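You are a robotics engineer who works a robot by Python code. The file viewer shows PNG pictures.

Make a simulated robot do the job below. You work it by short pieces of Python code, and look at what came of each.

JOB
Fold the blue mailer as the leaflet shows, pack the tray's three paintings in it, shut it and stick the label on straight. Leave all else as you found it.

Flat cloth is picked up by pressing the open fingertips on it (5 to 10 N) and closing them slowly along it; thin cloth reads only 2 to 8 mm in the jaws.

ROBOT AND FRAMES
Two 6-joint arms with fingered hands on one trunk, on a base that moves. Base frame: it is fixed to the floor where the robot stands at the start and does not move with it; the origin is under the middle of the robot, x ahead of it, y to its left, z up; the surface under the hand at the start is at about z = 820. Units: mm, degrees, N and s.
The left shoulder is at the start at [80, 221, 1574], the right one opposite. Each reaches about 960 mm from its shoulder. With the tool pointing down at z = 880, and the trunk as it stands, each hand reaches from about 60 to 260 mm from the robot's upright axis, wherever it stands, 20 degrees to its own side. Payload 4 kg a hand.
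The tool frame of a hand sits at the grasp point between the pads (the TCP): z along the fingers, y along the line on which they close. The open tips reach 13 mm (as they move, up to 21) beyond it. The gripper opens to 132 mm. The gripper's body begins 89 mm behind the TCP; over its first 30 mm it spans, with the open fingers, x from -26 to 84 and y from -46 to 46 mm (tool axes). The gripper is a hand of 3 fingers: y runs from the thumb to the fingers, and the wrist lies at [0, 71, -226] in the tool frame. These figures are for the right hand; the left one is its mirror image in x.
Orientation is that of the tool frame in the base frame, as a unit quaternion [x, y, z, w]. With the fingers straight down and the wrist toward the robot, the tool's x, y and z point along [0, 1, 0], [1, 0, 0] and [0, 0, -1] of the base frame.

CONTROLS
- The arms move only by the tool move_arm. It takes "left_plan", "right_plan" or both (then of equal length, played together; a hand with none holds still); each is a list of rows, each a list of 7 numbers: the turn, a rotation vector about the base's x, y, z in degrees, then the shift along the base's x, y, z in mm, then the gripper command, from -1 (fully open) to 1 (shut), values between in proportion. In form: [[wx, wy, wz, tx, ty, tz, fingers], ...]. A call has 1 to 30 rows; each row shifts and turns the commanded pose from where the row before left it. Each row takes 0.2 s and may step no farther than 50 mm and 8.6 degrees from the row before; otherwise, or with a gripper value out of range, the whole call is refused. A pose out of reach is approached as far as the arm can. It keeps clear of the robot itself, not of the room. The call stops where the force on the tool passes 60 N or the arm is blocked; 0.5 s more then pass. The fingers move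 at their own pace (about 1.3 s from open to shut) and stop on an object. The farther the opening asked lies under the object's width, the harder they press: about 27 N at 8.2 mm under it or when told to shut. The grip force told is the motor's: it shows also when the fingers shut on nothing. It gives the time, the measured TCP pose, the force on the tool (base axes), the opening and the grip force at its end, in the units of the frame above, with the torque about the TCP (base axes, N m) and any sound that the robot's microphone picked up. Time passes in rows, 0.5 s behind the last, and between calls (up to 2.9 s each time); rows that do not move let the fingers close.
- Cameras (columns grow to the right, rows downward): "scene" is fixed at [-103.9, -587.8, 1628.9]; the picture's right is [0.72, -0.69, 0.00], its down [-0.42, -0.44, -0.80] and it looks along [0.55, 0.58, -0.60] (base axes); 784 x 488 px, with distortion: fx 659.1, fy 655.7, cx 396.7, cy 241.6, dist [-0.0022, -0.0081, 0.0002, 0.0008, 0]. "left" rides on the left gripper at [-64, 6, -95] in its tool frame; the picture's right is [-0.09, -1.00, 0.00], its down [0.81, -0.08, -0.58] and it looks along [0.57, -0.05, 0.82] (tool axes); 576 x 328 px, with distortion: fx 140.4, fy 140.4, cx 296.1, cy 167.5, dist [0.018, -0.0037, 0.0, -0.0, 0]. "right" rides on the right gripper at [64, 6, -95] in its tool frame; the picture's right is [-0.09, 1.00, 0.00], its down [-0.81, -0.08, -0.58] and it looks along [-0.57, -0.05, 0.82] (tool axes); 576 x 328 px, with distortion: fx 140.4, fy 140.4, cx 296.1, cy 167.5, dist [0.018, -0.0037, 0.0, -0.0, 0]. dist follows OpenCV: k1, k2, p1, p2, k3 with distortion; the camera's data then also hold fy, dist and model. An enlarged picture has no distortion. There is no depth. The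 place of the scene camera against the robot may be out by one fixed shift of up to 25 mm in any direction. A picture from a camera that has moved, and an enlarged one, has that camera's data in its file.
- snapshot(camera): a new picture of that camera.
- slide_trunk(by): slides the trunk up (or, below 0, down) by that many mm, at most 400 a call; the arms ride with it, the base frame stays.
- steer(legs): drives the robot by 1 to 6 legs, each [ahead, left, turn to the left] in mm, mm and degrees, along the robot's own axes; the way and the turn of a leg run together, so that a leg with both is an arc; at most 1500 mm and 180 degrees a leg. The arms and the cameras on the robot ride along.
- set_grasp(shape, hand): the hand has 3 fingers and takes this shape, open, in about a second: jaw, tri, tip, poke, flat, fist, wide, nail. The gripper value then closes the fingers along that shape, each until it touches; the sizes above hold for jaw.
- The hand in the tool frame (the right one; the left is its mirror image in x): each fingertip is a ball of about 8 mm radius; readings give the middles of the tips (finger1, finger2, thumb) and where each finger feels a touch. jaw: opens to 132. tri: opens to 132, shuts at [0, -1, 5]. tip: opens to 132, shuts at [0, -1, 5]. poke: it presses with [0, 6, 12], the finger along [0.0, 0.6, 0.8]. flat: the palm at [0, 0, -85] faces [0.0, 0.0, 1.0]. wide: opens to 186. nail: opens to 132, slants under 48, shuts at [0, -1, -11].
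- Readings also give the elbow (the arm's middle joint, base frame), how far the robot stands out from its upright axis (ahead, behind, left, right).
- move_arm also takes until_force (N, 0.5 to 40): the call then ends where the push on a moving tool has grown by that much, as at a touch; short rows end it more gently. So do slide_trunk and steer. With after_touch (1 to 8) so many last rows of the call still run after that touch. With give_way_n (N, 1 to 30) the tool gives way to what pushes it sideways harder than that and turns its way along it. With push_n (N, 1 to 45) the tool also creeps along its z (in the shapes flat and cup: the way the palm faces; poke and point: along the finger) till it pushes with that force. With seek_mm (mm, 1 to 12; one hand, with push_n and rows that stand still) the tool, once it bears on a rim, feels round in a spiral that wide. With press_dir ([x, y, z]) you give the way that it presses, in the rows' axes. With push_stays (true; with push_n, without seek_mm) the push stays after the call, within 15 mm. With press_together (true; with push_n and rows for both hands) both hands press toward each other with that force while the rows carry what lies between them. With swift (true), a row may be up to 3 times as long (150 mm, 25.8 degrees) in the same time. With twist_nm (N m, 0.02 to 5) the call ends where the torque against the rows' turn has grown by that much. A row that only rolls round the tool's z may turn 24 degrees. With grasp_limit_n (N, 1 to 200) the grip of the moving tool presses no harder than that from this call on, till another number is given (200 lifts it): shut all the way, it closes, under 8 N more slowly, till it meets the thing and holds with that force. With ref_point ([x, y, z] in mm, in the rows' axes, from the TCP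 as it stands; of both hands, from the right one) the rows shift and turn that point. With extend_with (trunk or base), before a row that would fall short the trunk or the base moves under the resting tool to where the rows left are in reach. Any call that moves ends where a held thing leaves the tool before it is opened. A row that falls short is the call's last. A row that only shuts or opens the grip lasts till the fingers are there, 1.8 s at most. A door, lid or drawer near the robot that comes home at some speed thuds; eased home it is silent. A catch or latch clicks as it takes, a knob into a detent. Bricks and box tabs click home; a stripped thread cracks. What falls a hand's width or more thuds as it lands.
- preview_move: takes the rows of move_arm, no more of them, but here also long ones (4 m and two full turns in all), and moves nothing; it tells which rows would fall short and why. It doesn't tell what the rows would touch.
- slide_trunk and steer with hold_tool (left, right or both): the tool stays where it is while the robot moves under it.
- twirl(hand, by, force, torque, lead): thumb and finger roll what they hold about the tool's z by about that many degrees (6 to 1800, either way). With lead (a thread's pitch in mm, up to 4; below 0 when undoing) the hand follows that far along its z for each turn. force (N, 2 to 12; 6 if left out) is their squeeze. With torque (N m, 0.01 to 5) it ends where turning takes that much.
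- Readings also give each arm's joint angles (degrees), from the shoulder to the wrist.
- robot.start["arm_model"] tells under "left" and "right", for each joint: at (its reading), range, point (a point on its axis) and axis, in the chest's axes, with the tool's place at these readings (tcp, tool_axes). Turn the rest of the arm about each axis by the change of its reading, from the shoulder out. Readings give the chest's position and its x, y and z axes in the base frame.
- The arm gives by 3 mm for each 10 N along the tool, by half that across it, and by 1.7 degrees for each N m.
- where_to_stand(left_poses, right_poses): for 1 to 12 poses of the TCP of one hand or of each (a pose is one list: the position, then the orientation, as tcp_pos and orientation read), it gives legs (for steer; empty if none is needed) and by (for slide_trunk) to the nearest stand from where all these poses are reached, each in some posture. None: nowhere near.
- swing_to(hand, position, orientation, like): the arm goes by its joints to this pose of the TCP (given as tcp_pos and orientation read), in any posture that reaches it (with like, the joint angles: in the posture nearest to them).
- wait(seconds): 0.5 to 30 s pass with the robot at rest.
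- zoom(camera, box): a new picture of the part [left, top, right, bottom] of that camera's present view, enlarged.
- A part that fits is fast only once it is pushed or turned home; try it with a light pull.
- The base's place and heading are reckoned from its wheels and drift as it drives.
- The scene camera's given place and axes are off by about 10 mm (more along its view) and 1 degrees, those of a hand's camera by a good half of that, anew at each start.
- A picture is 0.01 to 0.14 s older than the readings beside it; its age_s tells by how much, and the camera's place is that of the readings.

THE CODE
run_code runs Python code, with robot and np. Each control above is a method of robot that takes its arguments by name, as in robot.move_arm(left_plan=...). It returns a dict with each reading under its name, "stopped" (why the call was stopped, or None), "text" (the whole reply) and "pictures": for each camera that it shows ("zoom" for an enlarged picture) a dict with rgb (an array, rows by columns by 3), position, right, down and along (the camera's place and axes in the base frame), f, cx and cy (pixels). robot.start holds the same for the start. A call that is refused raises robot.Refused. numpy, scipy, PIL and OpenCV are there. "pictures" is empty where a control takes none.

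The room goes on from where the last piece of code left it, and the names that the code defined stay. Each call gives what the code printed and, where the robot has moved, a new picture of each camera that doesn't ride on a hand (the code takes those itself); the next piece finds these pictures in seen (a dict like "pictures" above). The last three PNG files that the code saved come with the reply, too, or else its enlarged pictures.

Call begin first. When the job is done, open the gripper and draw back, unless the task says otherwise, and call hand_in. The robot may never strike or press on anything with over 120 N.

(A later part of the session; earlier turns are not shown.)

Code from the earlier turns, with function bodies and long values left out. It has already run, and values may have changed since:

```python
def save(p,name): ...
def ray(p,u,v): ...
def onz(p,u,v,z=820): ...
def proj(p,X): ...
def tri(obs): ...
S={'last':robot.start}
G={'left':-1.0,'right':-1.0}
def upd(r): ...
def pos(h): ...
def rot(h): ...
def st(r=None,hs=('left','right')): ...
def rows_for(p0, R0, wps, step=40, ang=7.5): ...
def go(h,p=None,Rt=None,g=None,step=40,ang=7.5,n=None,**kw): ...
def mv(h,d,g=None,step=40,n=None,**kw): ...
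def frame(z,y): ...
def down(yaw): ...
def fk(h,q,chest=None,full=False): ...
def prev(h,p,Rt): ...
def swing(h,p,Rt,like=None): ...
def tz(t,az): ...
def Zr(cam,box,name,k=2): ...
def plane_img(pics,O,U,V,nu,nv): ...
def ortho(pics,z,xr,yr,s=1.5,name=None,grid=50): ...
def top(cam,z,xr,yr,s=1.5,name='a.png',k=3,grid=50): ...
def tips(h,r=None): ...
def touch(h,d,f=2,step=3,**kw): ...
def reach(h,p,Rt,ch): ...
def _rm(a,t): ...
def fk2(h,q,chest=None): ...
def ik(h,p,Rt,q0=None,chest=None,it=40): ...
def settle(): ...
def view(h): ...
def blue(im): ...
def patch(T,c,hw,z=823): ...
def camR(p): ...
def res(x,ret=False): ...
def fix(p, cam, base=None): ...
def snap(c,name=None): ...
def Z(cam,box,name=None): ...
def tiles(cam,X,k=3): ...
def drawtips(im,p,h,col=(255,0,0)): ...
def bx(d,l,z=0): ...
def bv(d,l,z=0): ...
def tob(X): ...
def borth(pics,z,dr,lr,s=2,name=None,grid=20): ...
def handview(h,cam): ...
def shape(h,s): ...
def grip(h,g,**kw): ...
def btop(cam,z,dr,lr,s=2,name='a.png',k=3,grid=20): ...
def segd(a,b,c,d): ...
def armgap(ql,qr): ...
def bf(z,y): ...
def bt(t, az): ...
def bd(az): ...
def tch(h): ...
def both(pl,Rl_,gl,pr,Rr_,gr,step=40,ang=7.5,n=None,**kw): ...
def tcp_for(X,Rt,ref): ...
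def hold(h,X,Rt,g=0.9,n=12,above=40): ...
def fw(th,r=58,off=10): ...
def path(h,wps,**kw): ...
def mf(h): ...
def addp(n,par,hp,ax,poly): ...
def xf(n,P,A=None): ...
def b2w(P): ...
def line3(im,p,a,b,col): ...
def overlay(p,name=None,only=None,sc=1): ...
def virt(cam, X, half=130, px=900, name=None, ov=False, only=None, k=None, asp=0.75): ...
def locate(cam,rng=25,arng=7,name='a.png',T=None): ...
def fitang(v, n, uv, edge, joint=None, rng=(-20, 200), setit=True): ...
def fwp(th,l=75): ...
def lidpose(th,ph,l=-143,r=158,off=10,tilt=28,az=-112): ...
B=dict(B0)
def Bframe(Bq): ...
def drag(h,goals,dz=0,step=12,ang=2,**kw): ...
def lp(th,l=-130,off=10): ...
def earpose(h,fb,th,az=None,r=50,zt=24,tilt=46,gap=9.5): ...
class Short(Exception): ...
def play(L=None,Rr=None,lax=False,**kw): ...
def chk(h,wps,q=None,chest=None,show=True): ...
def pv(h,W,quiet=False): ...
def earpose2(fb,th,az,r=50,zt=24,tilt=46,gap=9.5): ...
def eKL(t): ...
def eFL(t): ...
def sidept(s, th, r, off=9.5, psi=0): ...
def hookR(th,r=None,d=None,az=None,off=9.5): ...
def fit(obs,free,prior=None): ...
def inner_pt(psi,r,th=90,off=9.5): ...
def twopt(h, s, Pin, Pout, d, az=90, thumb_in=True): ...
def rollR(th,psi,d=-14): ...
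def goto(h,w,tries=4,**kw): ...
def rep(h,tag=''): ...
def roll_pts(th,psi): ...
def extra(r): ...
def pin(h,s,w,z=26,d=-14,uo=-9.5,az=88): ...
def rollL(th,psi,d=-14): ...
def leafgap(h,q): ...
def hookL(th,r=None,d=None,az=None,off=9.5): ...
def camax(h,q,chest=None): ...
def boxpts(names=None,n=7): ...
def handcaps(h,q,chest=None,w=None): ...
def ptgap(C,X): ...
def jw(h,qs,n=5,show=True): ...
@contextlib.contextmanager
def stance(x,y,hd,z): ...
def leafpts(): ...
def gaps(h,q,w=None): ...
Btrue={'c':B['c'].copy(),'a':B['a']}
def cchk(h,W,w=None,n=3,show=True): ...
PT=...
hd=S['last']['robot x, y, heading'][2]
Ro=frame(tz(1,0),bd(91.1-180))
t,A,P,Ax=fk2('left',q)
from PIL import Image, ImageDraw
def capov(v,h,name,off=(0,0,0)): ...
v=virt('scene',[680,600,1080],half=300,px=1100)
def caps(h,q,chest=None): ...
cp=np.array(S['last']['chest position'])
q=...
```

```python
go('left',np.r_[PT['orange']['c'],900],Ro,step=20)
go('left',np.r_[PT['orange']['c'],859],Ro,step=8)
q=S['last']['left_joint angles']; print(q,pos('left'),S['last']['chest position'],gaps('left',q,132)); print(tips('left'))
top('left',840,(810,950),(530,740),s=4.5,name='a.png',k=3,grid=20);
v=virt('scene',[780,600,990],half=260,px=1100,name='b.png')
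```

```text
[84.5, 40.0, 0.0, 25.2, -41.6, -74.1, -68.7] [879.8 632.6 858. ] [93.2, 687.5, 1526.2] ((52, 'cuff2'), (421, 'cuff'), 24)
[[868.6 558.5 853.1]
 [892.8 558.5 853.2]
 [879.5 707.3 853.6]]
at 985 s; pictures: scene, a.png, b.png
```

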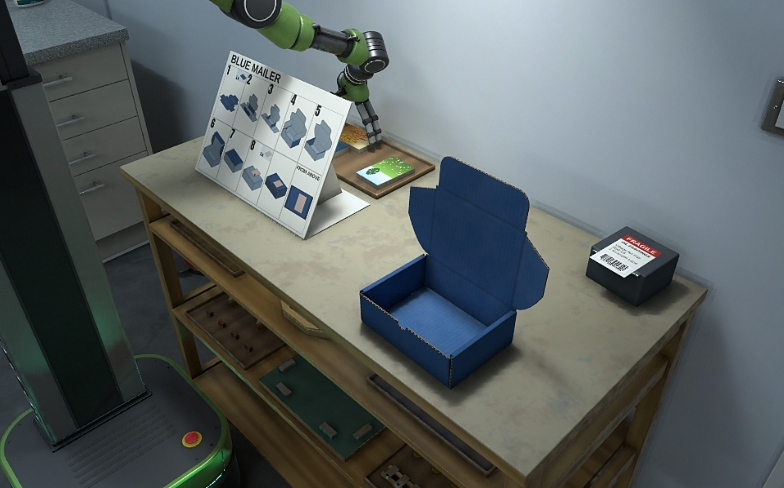

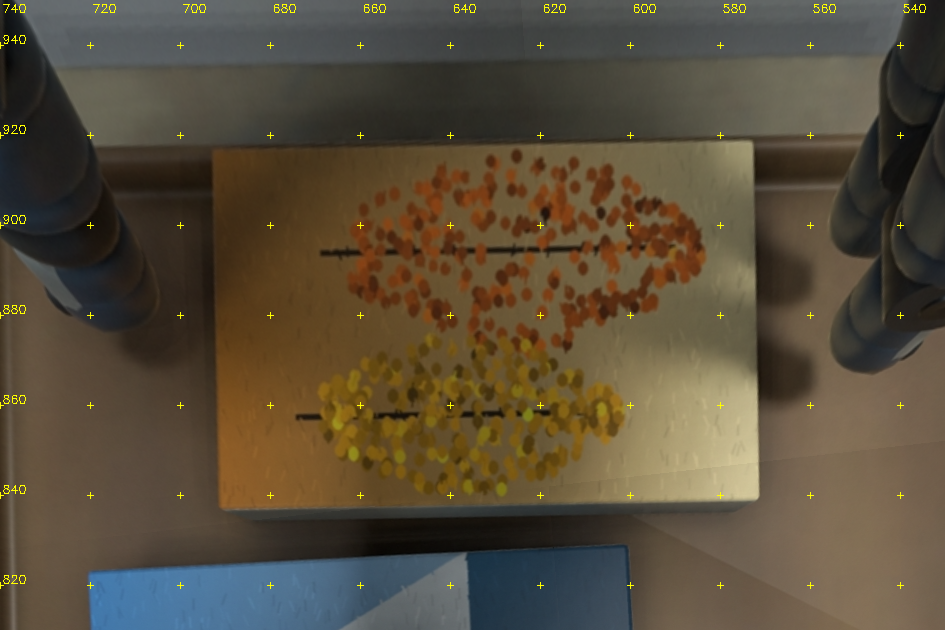

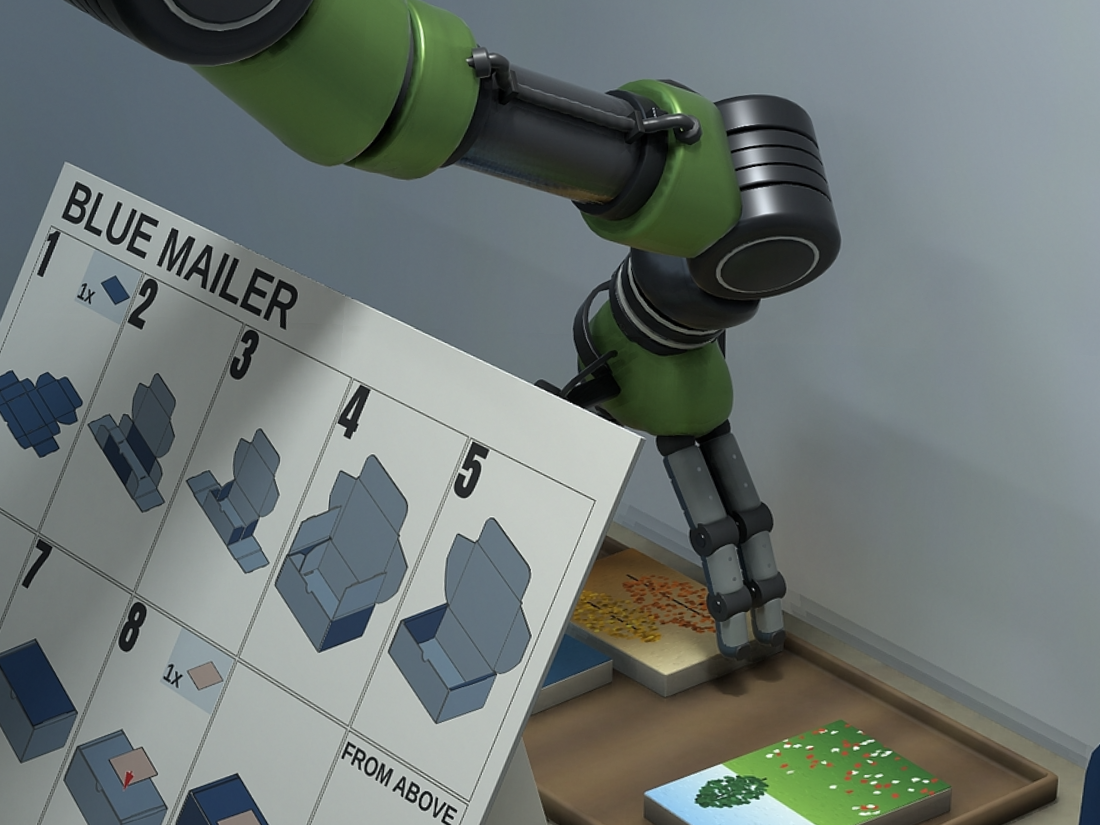

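```python
r=upd(robot.slide_trunk(by=-24,until_force=2)); print(r['stopped']); settle()
q=S['last']['left_joint angles']; print(q,pos('left'),S['last']['chest position'],gaps('left',q,132),mf('left')); print(tips('left'))
```

```text
the force on the tool changed by as much as was asked; the commanded pose is now the measured one
[84.5, 39.3, 0.0, 26.9, -41.4, -74.8, -69.4] [878.8 633.4 838.7] [93.2, 687.9, 1503.7] ((30, 'cuff2'), (411, 'elbow'), 24) [-0.5  0.3  1.5]
[[868.3 558.2 834.1]
 [891.8 559.3 833.9]
 [878.5 708.1 834.3]]
at 988 s; pictures: scene
```

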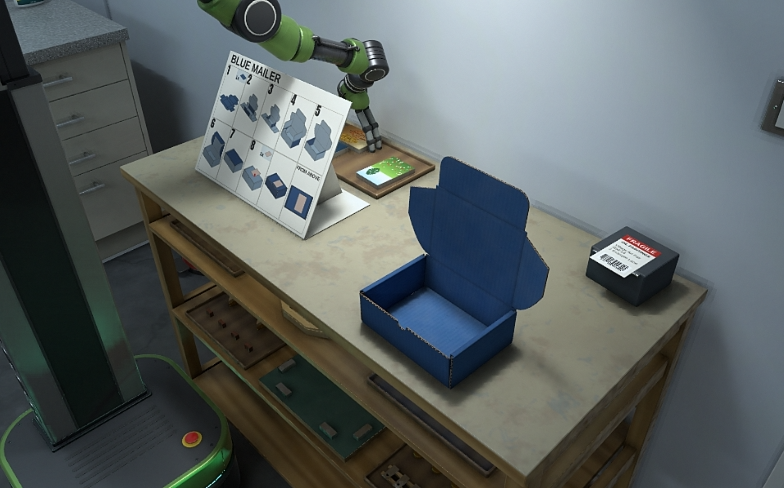

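```python
upd(robot.slide_trunk(by=1.5)); settle()
r=grip('left',-0.4,grasp_limit_n=12); r=play(L=[[0]*6+[-0.4]]*2)
print(S['last']['left_grip_width'],S['last']['left_grasp_force'],S['last']['left_touch'],mf('left'),tips('left'))
upd(robot.slide_trunk(by=68)); settle()
print(S['last']['left_grip_width'],S['last']['left_grasp_force'],S['last']['left_touch'],mf('left'),pos('left'))
v=virt('scene',[860,620,920],half=130,px=900,name='b.png'); snap('left','a.png');
```

```text
108.7 12.1 [[-11.7, 56.9, 7.8], [12.4, 55.1, 5.7], [-0.2, -54.2, 2.0]] [ 0.  -0.7  0.5] [[869.2 571.3 833.1]
 [893.  572.2 833.5]
 [878.1 692.8 833. ]]
108.1 12.1 [[-11.7, 54.9, 6.7], [12.2, 55.6, 5.2], [-0.4, -54.1, 1.4]] [-0.3 -0.2 -0.2] [880.  632.6 907.3]
at 994 s; pictures: scene, b.png, a.png
```

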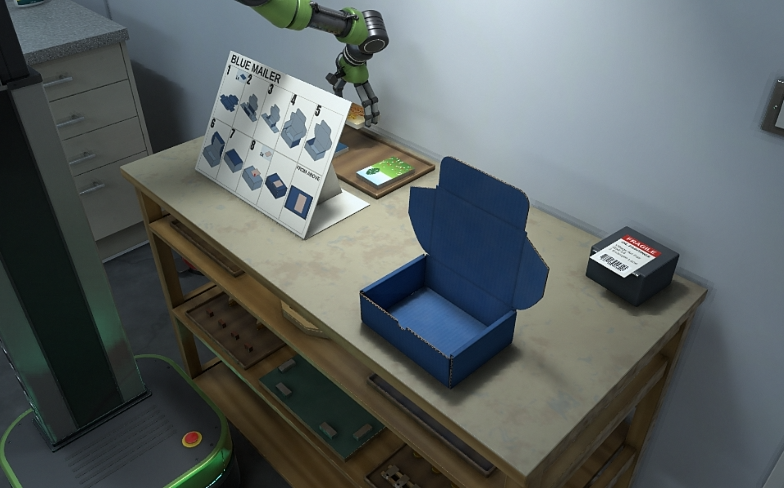

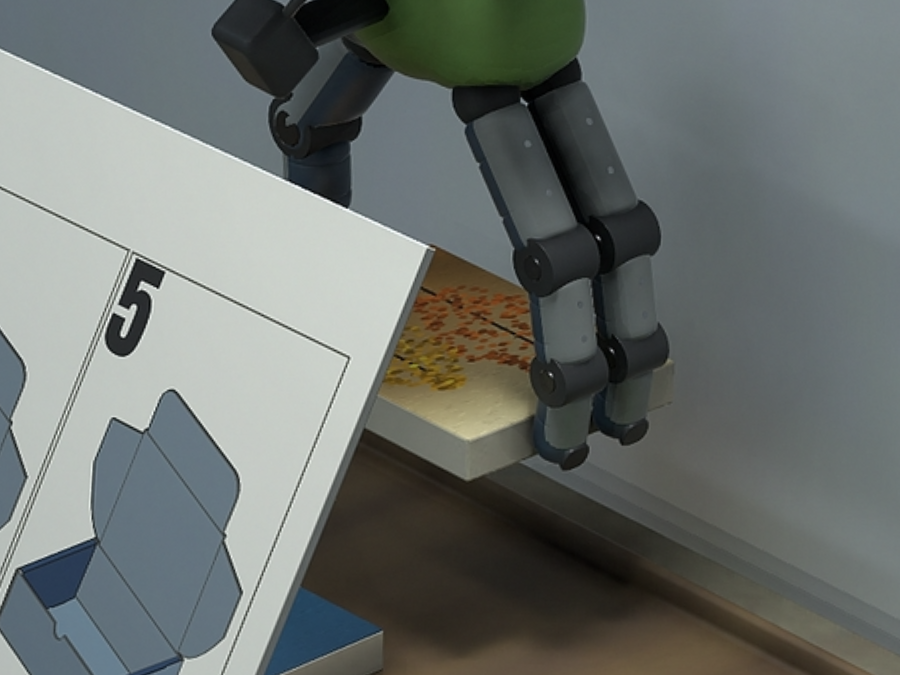

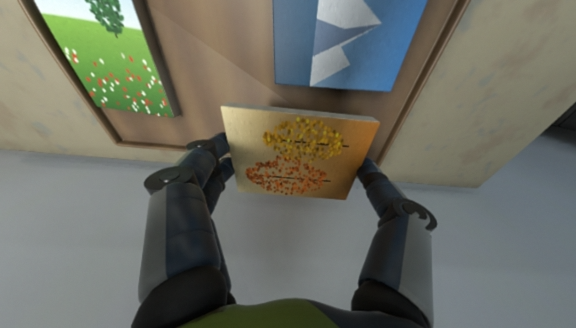

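```python
r=play(L=[[0]*6+[-0.4]]*3,grasp_limit_n=6)
print(S['last']['left_grip_width'],S['last']['left_grasp_force'],S['last']['left_touch'],mf('left'),S['last']['left_fingertips'])
zt=pos('left')[2]
top('left',zt+1,(810,950),(530,740),s=4.5,name='a.png',k=3,grid=20);
v=virt('scene',pos('left')+[0,-50,0],half=50,px=800,name='b.png',k=6)
```

```text
107.0 6.1 [[-11.8, 56.4, 5.5], [11.6, 56.3, 4.8], [0.6, -55.6, 2.2]] [ 0.1 -0.6 -0.7] [[-11.6, 60.9, 5.6], [12.5, 60.5, 5.1], [0.6, -60.7, 5.2]]
at 996 s; pictures: scene, a.png, b.png
```

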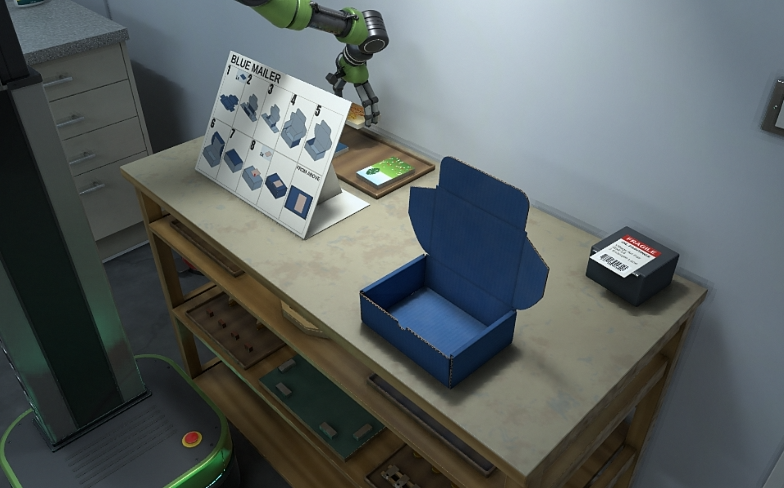

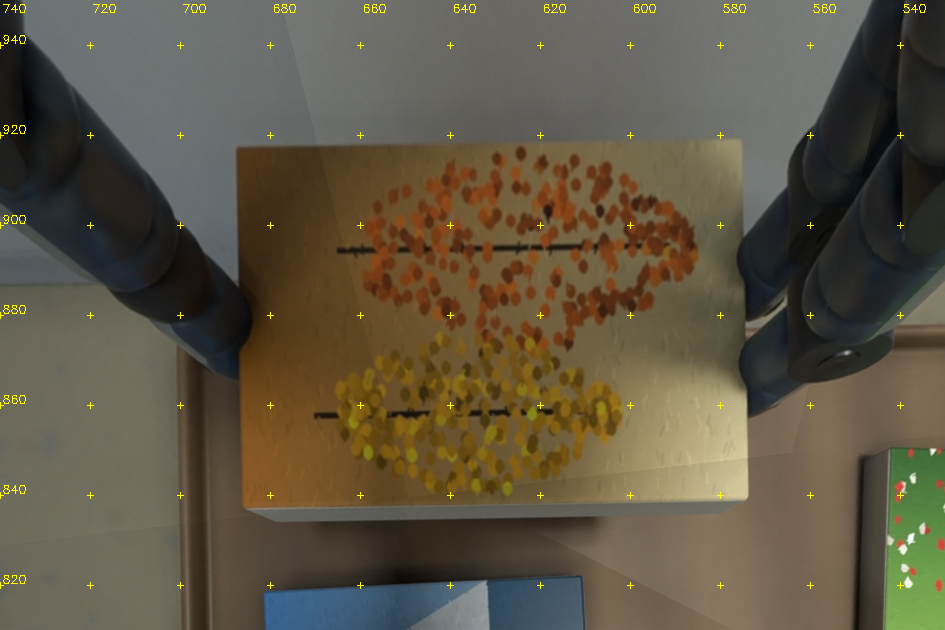

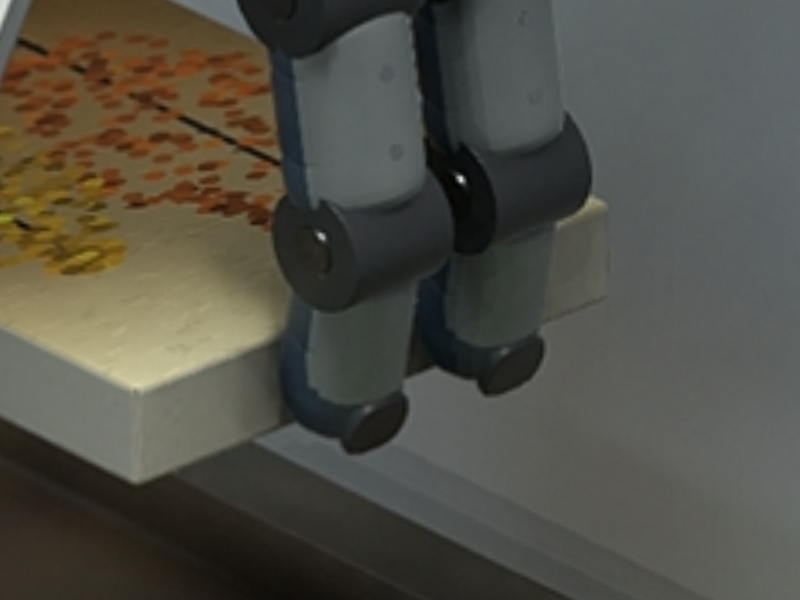

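```python
r=play(L=[[0]*6+[-0.62]]*2,grasp_limit_n=4)
print(S['last']['left_grip_width'],S['last']['left_grasp_force'],S['last']['left_touch'],mf('left'))
g=G['left']
Wup=[(np.array([850,630,1000.]),Ro,g,None),(np.array([815,600,1100.]),frame(tz(8,-20),bd(-92)),g,None),(np.array([780,470,1190.]),frame(tz(22,-25),bd(-100)),g,None),(np.array([600,280,1190.]),frame(tz(22,-55),bd(-120)),g,None)]
_=cchk('left',Wup,w=110,n=2); print(pv('left',Wup))
```

```text
107.2 0.0 [[-12.5, 58.2, 4.8], [12.0, 57.6, 5.0], [-0.4, -58.0, 1.0]] [ 0.3  0.  -0.2]
[865. 631. 954.] [ 84.  30.   0.  52. -40. -87. -79.] 0.0 ((83, 'cuff2'), (429, 'cuff'), 41)
[ 850.  630. 1000.] [ 83.  25.   0.  67. -40. -95. -85.] 0.0 ((92, 'cuff2'), (429, 'cuff'), 59)
[ 832.  615. 1050.] [  82.   20.    0.   84.  -40. -101.  -90.] 0.0 ((97, 'cam'), (427, 'cuff'), 87)
[ 815.  600. 1100.] [  80.   17.    0.   96.  -40. -106.  -95.] 0.0 ((112, 'cam'), (419, 'f'), 112)
[ 798.  535. 1145.] [  73.   14.    0.  108.  -41. -110.  -93.] 0.0 ((120, 'f'), (372, 'f'), 142)
[ 780.  470. 1190.] [  64.   14.    0.  116.  -43. -112.  -91.] 0.0 ((127, 'f'), (333, 'f'), 153)
[ 690.  375. 1190.] [  48.    9.    0.  122.  -44. -115.  -88.] 14.7 ((104, 'th'), (237, 'f'), 223)
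[ 600.  280. 1190.] [  31.   10.    0.  122.  -44. -115.  -83.] 39.7 ((113, 'th'), (155, 'f'), 290)
left hand would fall short: row 13, 14, 15, 16 (row 13: joint 5 at its end (1 is at the shoulder); short by 45.0 mm and 3.0 degrees; no clear posture reaches the last pose from here; it does with the base 0.0 mm ahead and -100.0 to the left; it does with the tool turned by [-8.0, -12.0, 2.0] degrees about the base axes; with extend_with the robot looks for a place from which the rows are in reach)
False
at 997 s; pictures: scene
```

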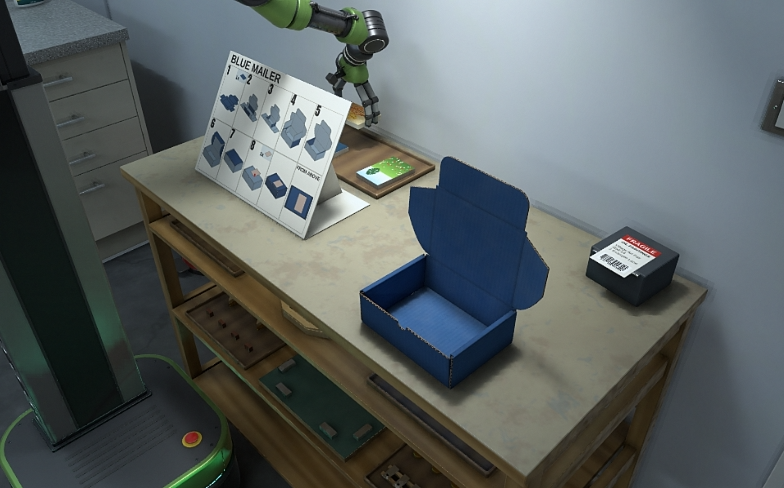

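```python
top('left',pos('left')[2]+1,(810,950),(530,740),s=4.5,name='a.png',k=3,grid=20);
r=play(L=[[0]*6+[-0.5]]*2,grasp_limit_n=4)
print(S['last']['left_grip_width'],S['last']['left_grasp_force'],S['last']['left_touch'],mf('left'))
top('left',pos('left')[2]+1,(810,950),(530,740),s=4.5,name='b.png',k=3,grid=20);
g=G['left']
Wup=[(np.array([850,630,1000.]),Ro,g,None),(np.array([815,600,1100.]),frame(tz(8,-20),bd(-92)),g,None),(np.array([790,440,1165.]),frame(tz(20,-25),bd(-110)),g,None),(np.array([700,280,1160.]),frame(tz(20,-45),bd(-135)),g,None),(np.array([530,240,1160.]),frame(tz(22,-55),bd(-160)),g,None)]
_=cchk('left',Wup,w=110,n=2); print(pv('left',Wup))
```

```text
108.0 3.7 [[-12.1, 56.9, 5.0], [12.1, 56.9, 5.5], [-0.2, -57.8, 2.0]] [-0.3 -0.1  0.2]
[865. 631. 954.] [ 84.  30.   0.  52. -40. -87. -79.] 0.0 ((83, 'cuff2'), (429, 'cuff'), 41)
[ 850.  630. 1000.] [ 83.  25.   0.  67. -40. -95. -85.] 0.0 ((92, 'cuff2'), (429, 'cuff'), 59)
[ 832.  615. 1050.] [  82.   20.    0.   84.  -40. -101.  -90.] 0.0 ((97, 'cam'), (427, 'cuff'), 87)
[ 815.  600. 1100.] [  80.   17.    0.   96.  -40. -106.  -95.] 0.0 ((112, 'cam'), (419, 'f'), 112)
[ 802.  520. 1132.] [  71.   14.    0.  105.  -41. -107.  -94.] 0.0 ((115, 'f'), (355, 'f'), 132)
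[ 790.  440. 1165.] [  61.   14.    0.  110.  -43. -106.  -93.] 0.0 ((108, 'f'), (301, 'f'), 134)
[ 745.  360. 1162.] [  50.   13.    0.  111.  -43. -104.  -94.] 0.0 ((93, 'f'), (222, 'f'), 167)
[ 700.  280. 1160.] [  40.   14.    0.  109.  -43. -102.  -95.] 0.0 ((110, 'th'), (154, 'f'), 198)
[ 615.  260. 1160.] [  29.    6.    0.  118.  -45. -101.  -98.] 0.0 ((103, 'th'), (137, 'f'), 272)
[ 530.  240. 1160.] [  16.    1.    0.  124.  -48. -101.  -98.] 0.0 ((150, 'th'), (172, 'th'), 350)
every row is in reach
True
at 998 s; pictures: scene, a.png, b.png
```

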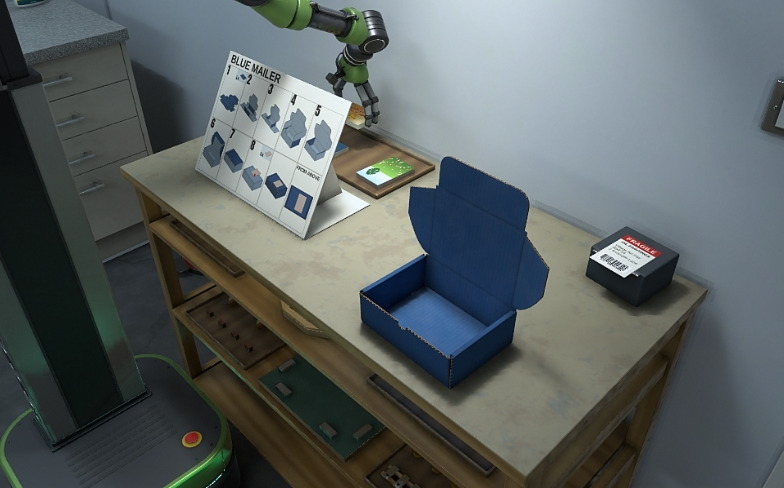

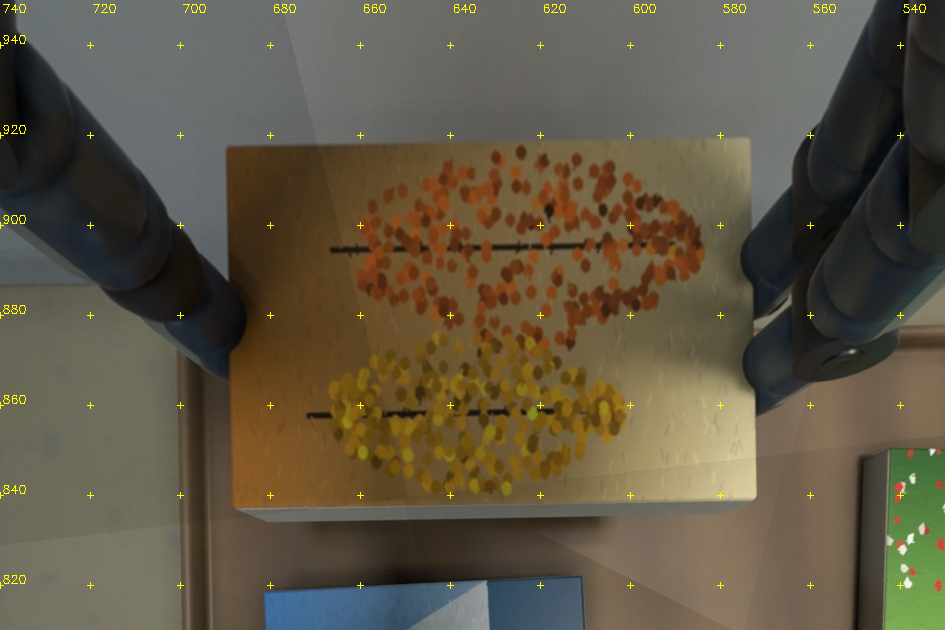

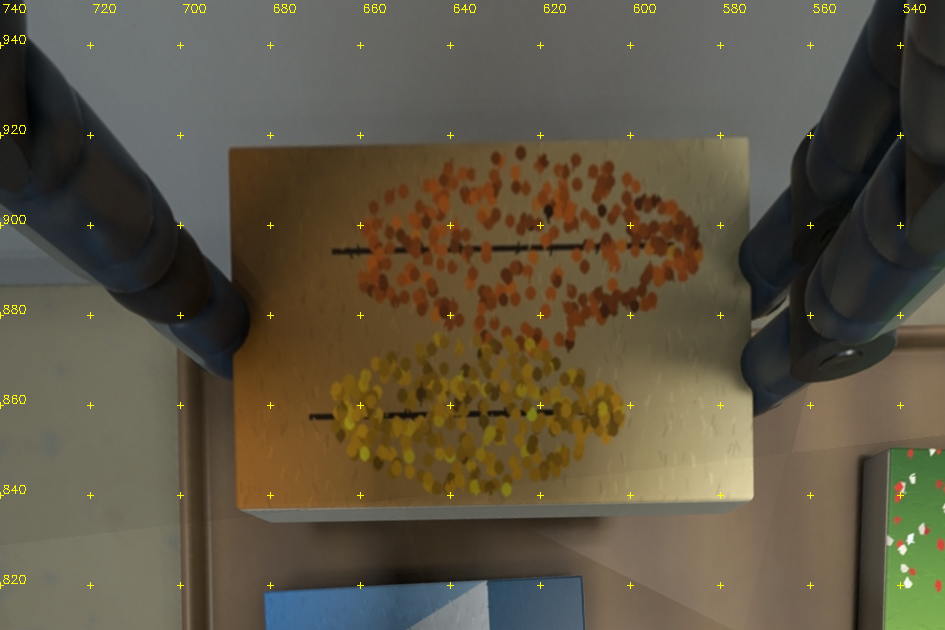

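```python
r=path('left',Wup,step=32,ang=6); print(r['stopped'],S['last']['left_grip_width'],S['last']['left_touch'])
cp=np.array(S['last']['chest position'])
B['c']=Btrue['c']+[3,-8]
for dy in (200,260,320):
    with stance(cp[0]+dy*.014,cp[1]-dy,hd,cp[2]):
        for z in (1020,940,840):
            q,e=ik('left',bx(0,0,z-820),down(-90),[20,10,0,100,-40,-100,-60]); print(dy,z,q.round(),round(e,1),gaps('left',q,132))
```

```text
None 108.1 [[-11.8, 57.3, 5.9], [12.1, 56.7, 4.9], [-0.2, -57.0, 2.7]]
200 1020 [  21.   25.    0.   72.  -19. -115.  -30.] 110.5 ((275, 'elbow'), (35, 'palm'), 371)
200 940 [  21.   27.    0.   53.  -16. -115.  -25.] 15.4 ((279, 'elbow'), (40, 'f'), 367)
200 840 [ 21.  40.   0.  13. -14. -89. -17.] 32.2 ((276, 'th'), (-2, 'th'), 372)
260 1020 [  23.   16.    0.   86.  -23. -115.  -36.] 135.3 ((277, 'elbow'), (26, 'th'), 370)
260 940 [  24.   17.    0.   70.  -19. -115.  -30.] 44.9 ((276, 'elbow'), (36, 'f'), 368)
260 840 [  24.   25.    0.   39.  -16. -101.  -23.] 0.0 ((285, 'th'), (7, 'f'), 367)
320 1020 [  26.    8.    0.   98.  -27. -115.  -42.] 144.7 ((286, 'elbow'), (16, 'th'), 364)
320 940 [  27.    7.    0.   82.  -21. -115.  -35.] 56.5 ((284, 'elbow'), (34, 'palm'), 370)
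320 840 [  27.   12.    0.   58.  -18. -106.  -27.] 0.0 ((285, 'th'), (7, 'f'), 368)
at 1004 s; pictures: scene
```

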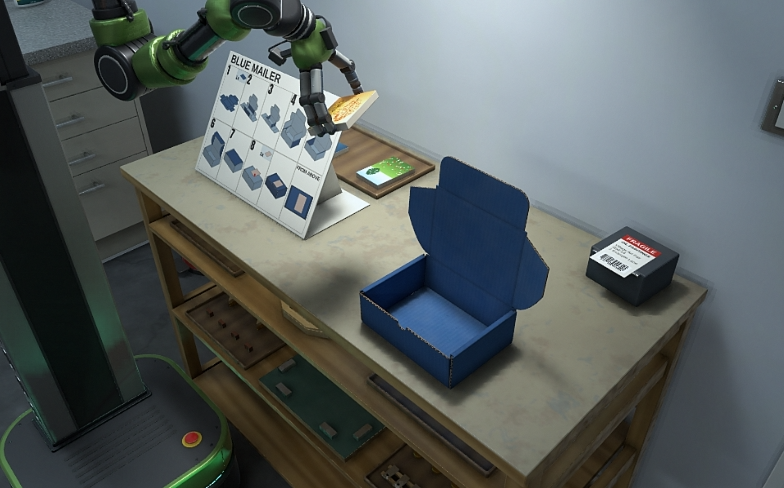

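```python
for dx in (0,-100):
  for dy in (400,500,600,680):
    with stance(cp[0]+dy*.014+dx,cp[1]-dy,hd,cp[2]):
        out=[]
        for z in (980,930,840):
            q,e=ik('left',bx(0,0,z-820),down(-90),[50,5,0,90,-35,-100,-60]); out.append((q.round().astype(int).tolist(),round(e,1)))
        print(dx,dy,out)
```

```text
0 400 [([32, -3, 0, 102, -28, -115, -46], 91.6), ([33, -3, 0, 93, -25, -115, -41], 41.1), ([33, 0, 0, 73, -22, -107, -34], 0.0)]
0 500 [([44, -16, 0, 113, -33, -115, -57], 48.2), ([44, -15, 0, 104, -30, -115, -52], 4.6), ([44, -11, 0, 85, -28, -103, -44], 0.0)]
0 600 [([63, -25, 0, 119, -38, -110, -72], 0.0), ([63, -24, 0, 110, -36, -104, -67], 0.0), ([63, -20, 0, 92, -35, -92, -58], 0.0)]
0 680 [([84, -29, 0, 122, -40, -95, -88], 0.0), ([84, -28, 0, 113, -40, -89, -83], 0.0), ([84, -23, 0, 94, -41, -78, -74], 0.0)]
-100 400 [([44, 6, 0, 90, -33, -115, -57], 44.8), ([44, 7, 0, 81, -30, -115, -52], 0.6), ([44, 11, 0, 59, -28, -100, -43], 0.0)]
-100 500 [([56, -4, 0, 101, -37, -115, -68], 12.0), ([56, -3, 0, 93, -35, -110, -63], 0.0), ([56, 0, 0, 73, -33, -97, -54], 0.0)]
-100 600 [([71, -11, 0, 108, -40, -107, -81], 0.0), ([71, -10, 0, 99, -39, -101, -75], 0.0), ([71, -7, 0, 80, -38, -89, -66], 0.0)]
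-100 680 [([86, -13, 0, 110, -41, -98, -92], 0.0), ([86, -13, 0, 102, -40, -91, -87], 0.0), ([86, -9, 0, 83, -41, -80, -77], 0.0)]
at 1004 s; pictures: none, as the robot has not moved
```

```python
r=upd(robot.steer(legs=[[60,-100,0],[520,0,0]])); print(r['stopped']); settle()
print(S['last']['robot x, y, heading'],pos('left'),S['last']['left_grip_width'],S['last']['left_touch'])
g=G['left']
W=[(np.array([450,-170,1080.]),frame(tz(12,-55),bd(-125)),g,None),(bx(-15,0,160),down(-90),g,None)]
_=cchk('left',W,w=110,n=3); ok=pv('left',W)
```

```text
None
[-8.0, 96.5, -90.4] [ 419.  -360.7 1160.8] 108.1 [[-11.6, 56.7, 6.9], [11.5, 57.2, 5.0], [0.0, -57.5, 1.7]]
[ 429. -297. 1134.] [  21.   -5.    0.  127.  -46. -106.  -92.] 0.0 ((496, 'elbow'), (175, 'th'), 455)
[ 440. -234. 1107.] [  29.  -11.    0.  129.  -43. -109.  -88.] 0.0 ((487, 'elbow'), (128, 'th'), 453)
[ 450. -170. 1080.] [  40.  -15.    0.  129.  -40. -109.  -86.] 0.0 ((492, 'th'), (107, 'th'), 453)
[ 468. -117. 1047.] [  50.  -16.    0.  124.  -39. -109.  -83.] 0.0 ((430, 'th'), (102, 'th'), 449)
[ 485.  -65. 1013.] [  60.  -15.    0.  117.  -39. -109.  -82.] 0.0 ((371, 'th'), (87, 'palm'), 432)
[503. -12. 980.] [  71.  -11.    0.  109.  -40. -108.  -80.] 0.0 ((314, 'th'), (61, 'palm'), 400)
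every row is in reach
at 1009 s; pictures: scene
```

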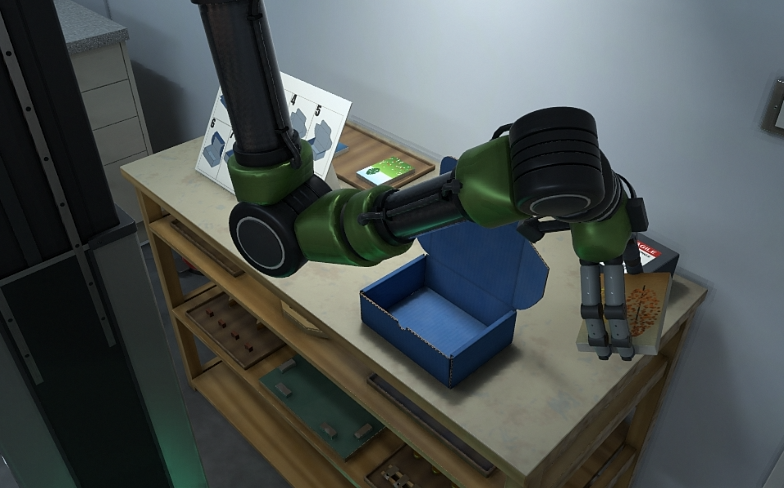

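```python
r=path('left',W,step=32,ang=6); print(r['stopped'],S['last']['left_grip_width'],S['last']['left_touch'])
Tb=btop('left',75,(-110,110),(-140,140),s=3.5,name='a.png',k=3,grid=20)
v=virt('scene',bx(0,0,100),half=200,px=900,name='b.png')
```

```text
None 108.1 [[-12.5, 57.0, 6.6], [12.3, 56.5, 5.3], [0.1, -57.5, 1.8]]
at 1014 s; pictures: scene, a.png, b.png
```

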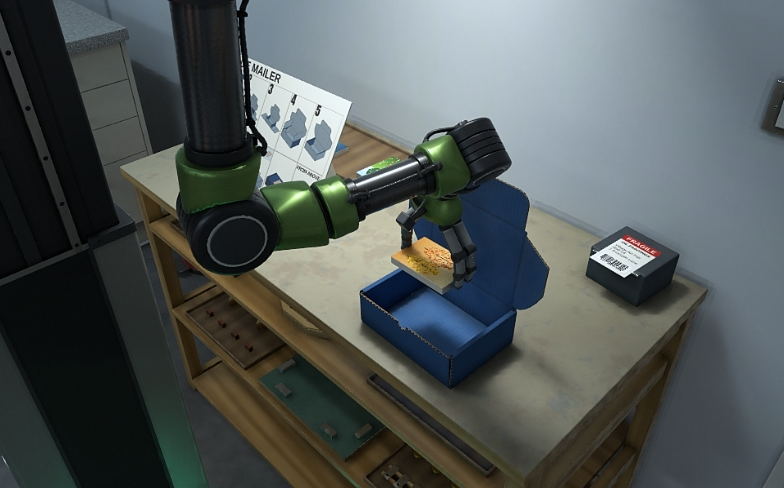

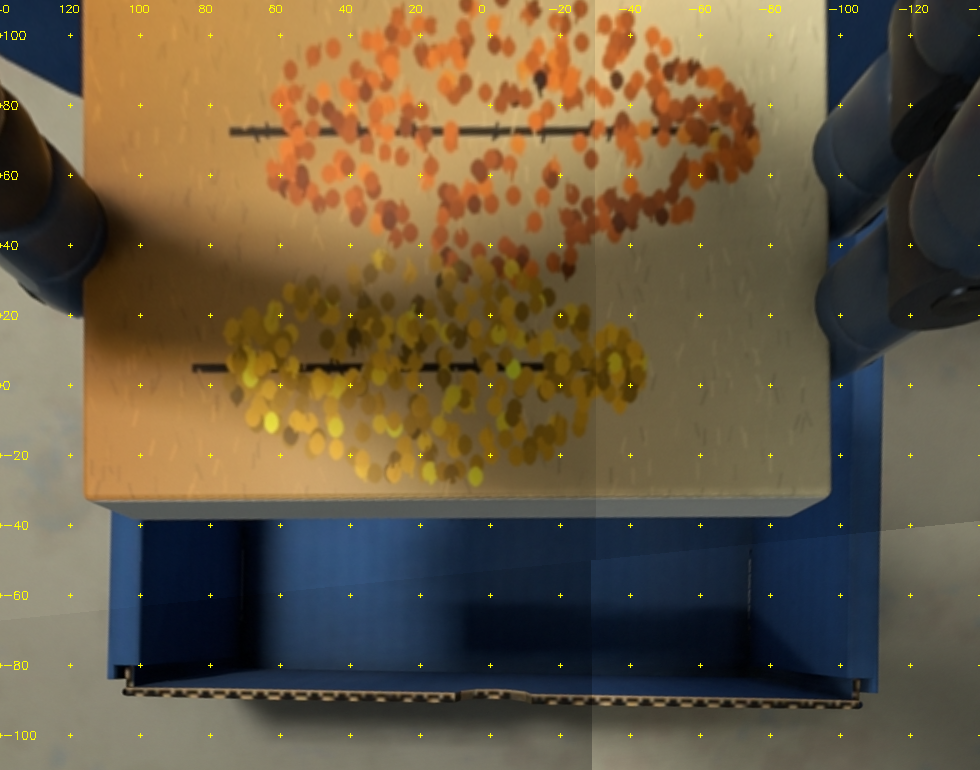

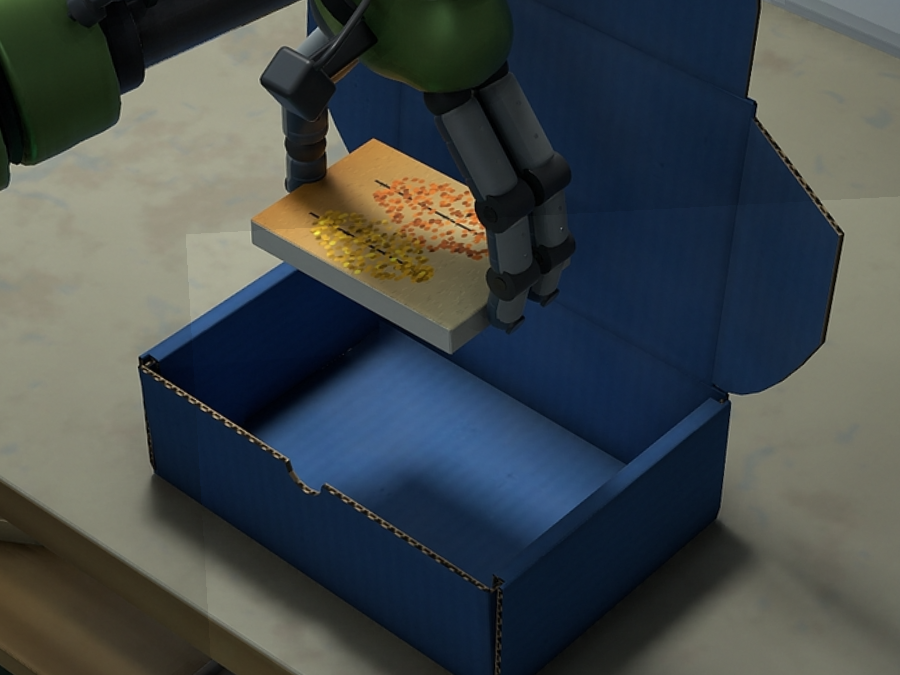

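```python
def setB_front(uvL,uvR,dr,lr,s,dfront=-81.7):
    P=[bx(dr[1]-v/s,lr[1]-u/s)[:2] for u,v in (uvL,uvR)]
    e=P[0]-P[1]; a=np.degrees(np.arctan2(e[1],e[0]))-90; m=(P[0]+P[1])/2
    B['a']=float(a); B['c']=m-dfront*np.array([np.cos(np.radians(a)),np.sin(np.radians(a))]); print(B,'len',np.linalg.norm(e).round(1))
setB_front((124,691),(861,706),(-110,110),(-140,140),3.5)
Rpl=bf(bt(0,0),bd(-90))
go('left',bx(6,0,120),Rpl,step=20)
go('left',bx(6,0,42),Rpl,step=15); print(mf('left'))
r=touch('left',[0,0,-32],1.5,2); print(r['stopped'],tob(pos('left')),mf('left'),S['last']['left_touch'])
```

```text
{'c': array([510.3, -14.4]), 'a': -1.3075175272260537} len 210.6
[ 0.3  0.2 -0.2]
stopped in row 15 (left hand): the force on the tool changed by as much as was asked; the commanded pose now lies on the row's line, as far along as the tool got [ 6.  -0.8 16.2] [ 0.3 -0.2  1. ] [[-10.9, 61.5, 8.8], [12.9, 57.2, 4.8], [-0.2, -56.7, 2.5]]
at 1022 s; pictures: scene
```

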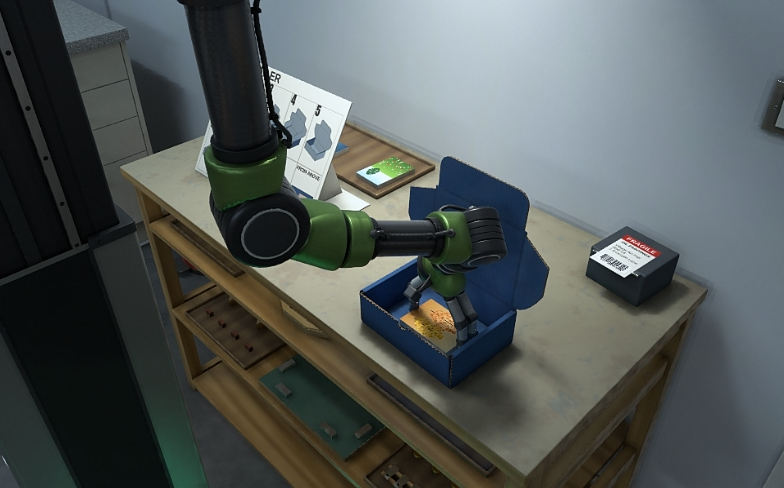

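```python
grip('left',-1.0); play(L=[[0]*6+[-1.0]])
print(S['last']['left_grip_width'],S['last']['left_touch'])
go('left',bx(0,0,150),Rpl,step=20)
Tb=btop('left',18,(-110,110),(-140,140),s=3.5,name='a.png',k=3,grid=20)
v=virt('scene',bx(0,0,40),half=160,px=900,name='b.png')
```

```text
Traceback (most recent call last):
  File "code161", line 2, in <module>
    print(S['last']['left_grip_width'],S['last']['left_touch'])
                                       ~~~~~~~~~^^^^^^^^^^^^^^
KeyError: 'left_touch'
at 1025 s; pictures: scene
```

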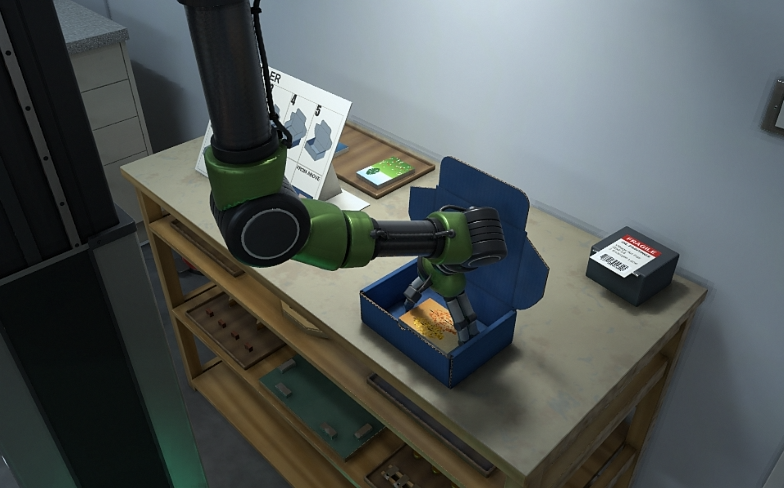

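```python
print(S['last']['left_grip_width'])
go('left',bx(0,0,150),Rpl,step=20)
Tb=btop('left',18,(-110,110),(-140,140),s=3.5,name='a.png',k=3,grid=20)
v=virt('scene',bx(0,0,40),half=160,px=900,name='b.png')
```

```text
131.3
at 1027 s; pictures: scene, a.png, b.png
```

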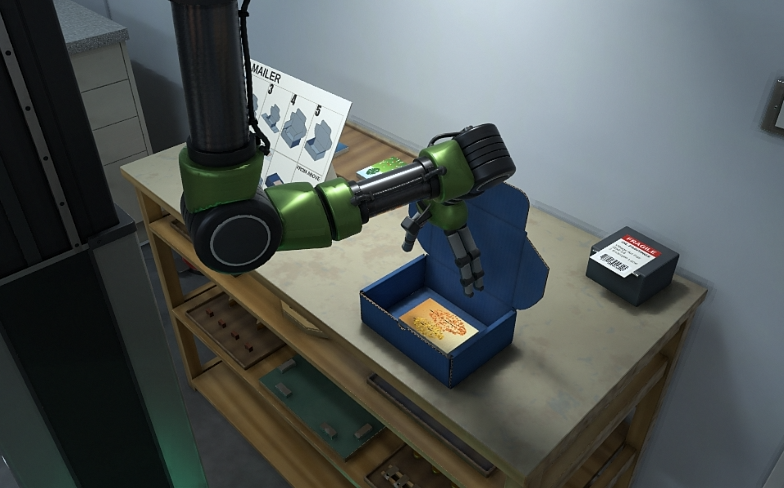

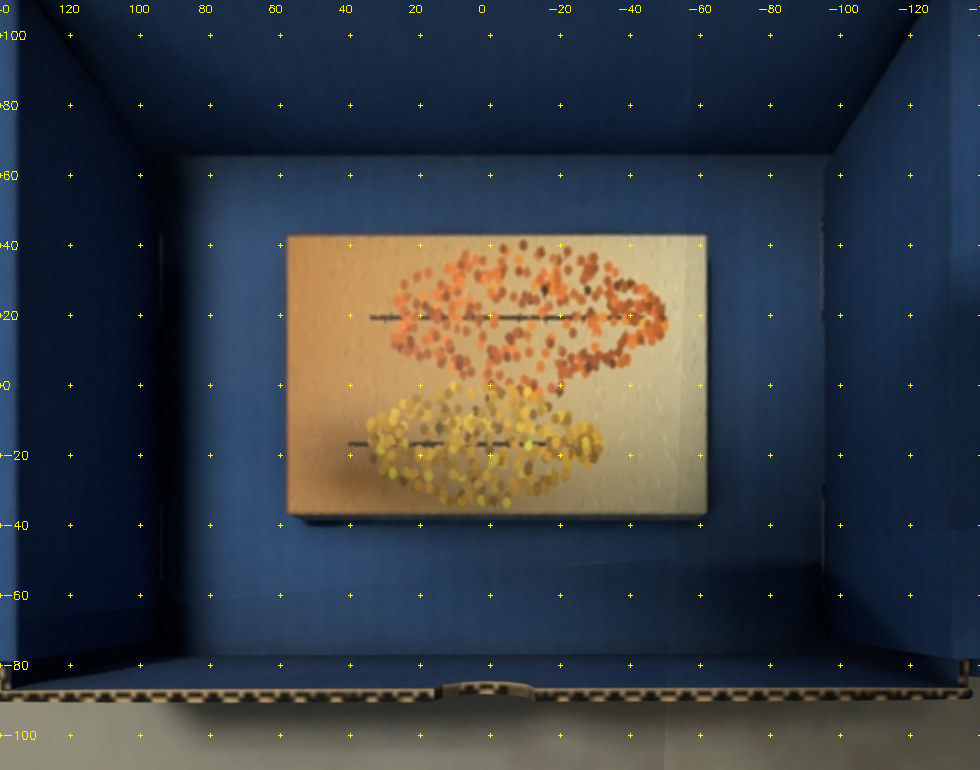

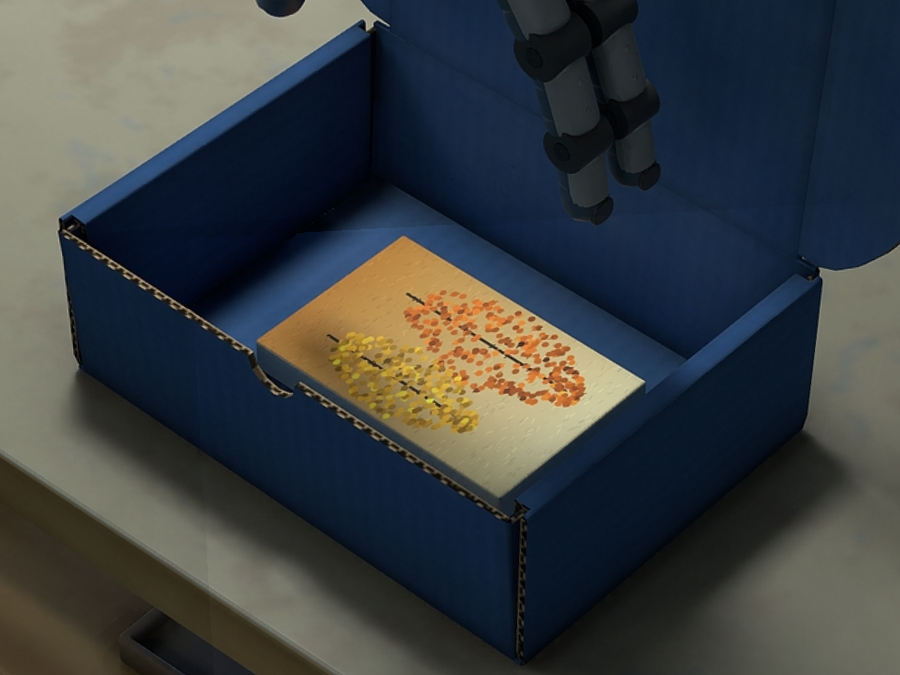

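```python
print(S['last']['left_joint angles'])
g=-1
W=[(np.array([450,-20,1030.]),down(-93),g,None),(np.array([440,-30,1100.]),frame(tz(15,0),bd(-95)),g,None),(np.array([500,-30,1180.]),frame(tz(35,0),bd(-95)),g,None),(np.array([660,0,1220.]),frame(tz(30,0),bd(-92)),g,None)]
_=cchk('left',W,w=132,n=2); ok=pv('left',W)
```

```text
[71.4, -11.0, 0.0, 107.3, -39.4, -105.8, -80.2]
[ 480.  -17. 1001.] [  68.  -15.    0.  115.  -40. -111.  -81.] 0.0 ((319, 'th'), (78, 'palm'), 427)
[ 450.  -20. 1030.] [  65.  -18.    0.  123.  -41. -115.  -82.] 3.3 ((339, 'th'), (111, 'palm'), 457)
[ 445.  -25. 1065.] [  60.  -22.    0.  131.  -44. -115.  -78.] 5.4 ((356, 'th'), (135, 'f'), 480)
[ 440.  -30. 1100.] [  54.  -26.    0.  138.  -48. -115.  -74.] 9.7 ((374, 'th'), (140, 'f'), 493)
[ 470.  -30. 1140.] [  53.  -25.    0.  142.  -53. -114.  -72.] 0.0 ((375, 'th'), (118, 'f'), 470)
[ 500.  -30. 1180.] [  52.  -24.    0.  145.  -58. -110.  -70.] 0.0 ((373, 'th'), (108, 'f'), 440)
[ 580.  -15. 1200.] [  67.   -9.    0.  139.  -53. -107.  -85.] 0.0 ((339, 'th'), (75, 'f'), 358)
[ 660.    0. 1220.] [  75.    5.    0.  129.  -50. -107.  -92.] 0.0 ((322, 'th'), (101, 'f'), 277)
left hand would fall short: row 4 (row 4: the arm would meet the robot's body; short by 4.0 mm and 1.0 degrees; another posture of the arm reaches the last pose; with extend_with the robot looks for a place from which the rows are in reach)
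at 1027 s; pictures: scene
```

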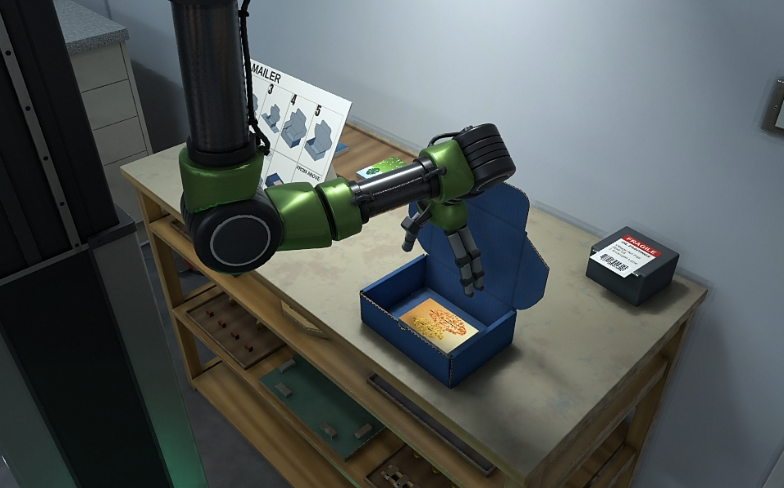

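```python
Wout=[(np.array([505,-10,1030.]),frame(tz(4,0),bd(-92)),g,None),(np.array([520,0,1110.]),frame(tz(18,0),bd(-92)),g,None),(np.array([560,0,1190.]),frame(tz(32,0),bd(-92)),g,None),(np.array([660,0,1220.]),frame(tz(30,0),bd(-92)),g,None)]
_=cchk('left',Wout,w=132,n=2); ok=pv('left',Wout)
def drive_to(x,y,h=None,via=None):
    legs=[]; X=np.array(S['last']['robot x, y, heading'],float)
    for tgt in ([via] if via else [])+[(x,y)]:
        a=np.radians(X[2]); d=np.array(tgt)-X[:2]
        legs.append([float(d@[np.cos(a),np.sin(a)]),float(d@[-np.sin(a),np.cos(a)]),0]); X[:2]=tgt
    if h is not None: legs.append([0,0,float(h-X[2])])
    r=upd(robot.steer(legs=legs)); settle(); print(r['stopped'],S['last']['robot x, y, heading'])
if ok and min(x[1][1][0] for x in _)>35:
    path('left',Wout,step=40,ang=7); drive_to(-8,675)
    print(pos('left'))
    v=virt('scene',[250,650,300],half=500,px=900,name='a.png',k=2)
```

```text
[ 508.  -12. 1001.] [  71.  -12.    0.  113.  -41. -108.  -82.] 0.0 ((306, 'th'), (54, 'palm'), 407)
[ 505.  -10. 1030.] [  70.  -13.    0.  119.  -42. -111.  -84.] 0.0 ((311, 'th'), (68, 'palm'), 414)
[ 512.   -5. 1070.] [  70.  -15.    0.  126.  -45. -110.  -84.] 0.0 ((315, 'th'), (68, 'f'), 421)
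[ 520.    0. 1110.] [  69.  -17.    0.  133.  -47. -109.  -83.] 0.0 ((319, 'th'), (62, 'f'), 417)
[ 540.    0. 1150.] [  69.  -15.    0.  138.  -49. -107.  -83.] 0.0 ((323, 'th'), (56, 'f'), 397)
[ 560.    0. 1190.] [  68.  -13.    0.  141.  -52. -106.  -83.] 0.0 ((328, 'th'), (77, 'f'), 377)
[ 610.    0. 1205.] [  72.   -4.    0.  136.  -51. -107.  -89.] 0.0 ((321, 'th'), (75, 'f'), 327)
[ 660.    0. 1220.] [  75.    5.    0.  129.  -50. -107.  -92.] 0.0 ((322, 'th'), (101, 'f'), 277)
every row is in reach
None [-11.3, 681.7, -89.8]
[ 654.8  590.6 1216.9]
at 1034 s; pictures: scene, a.png
```

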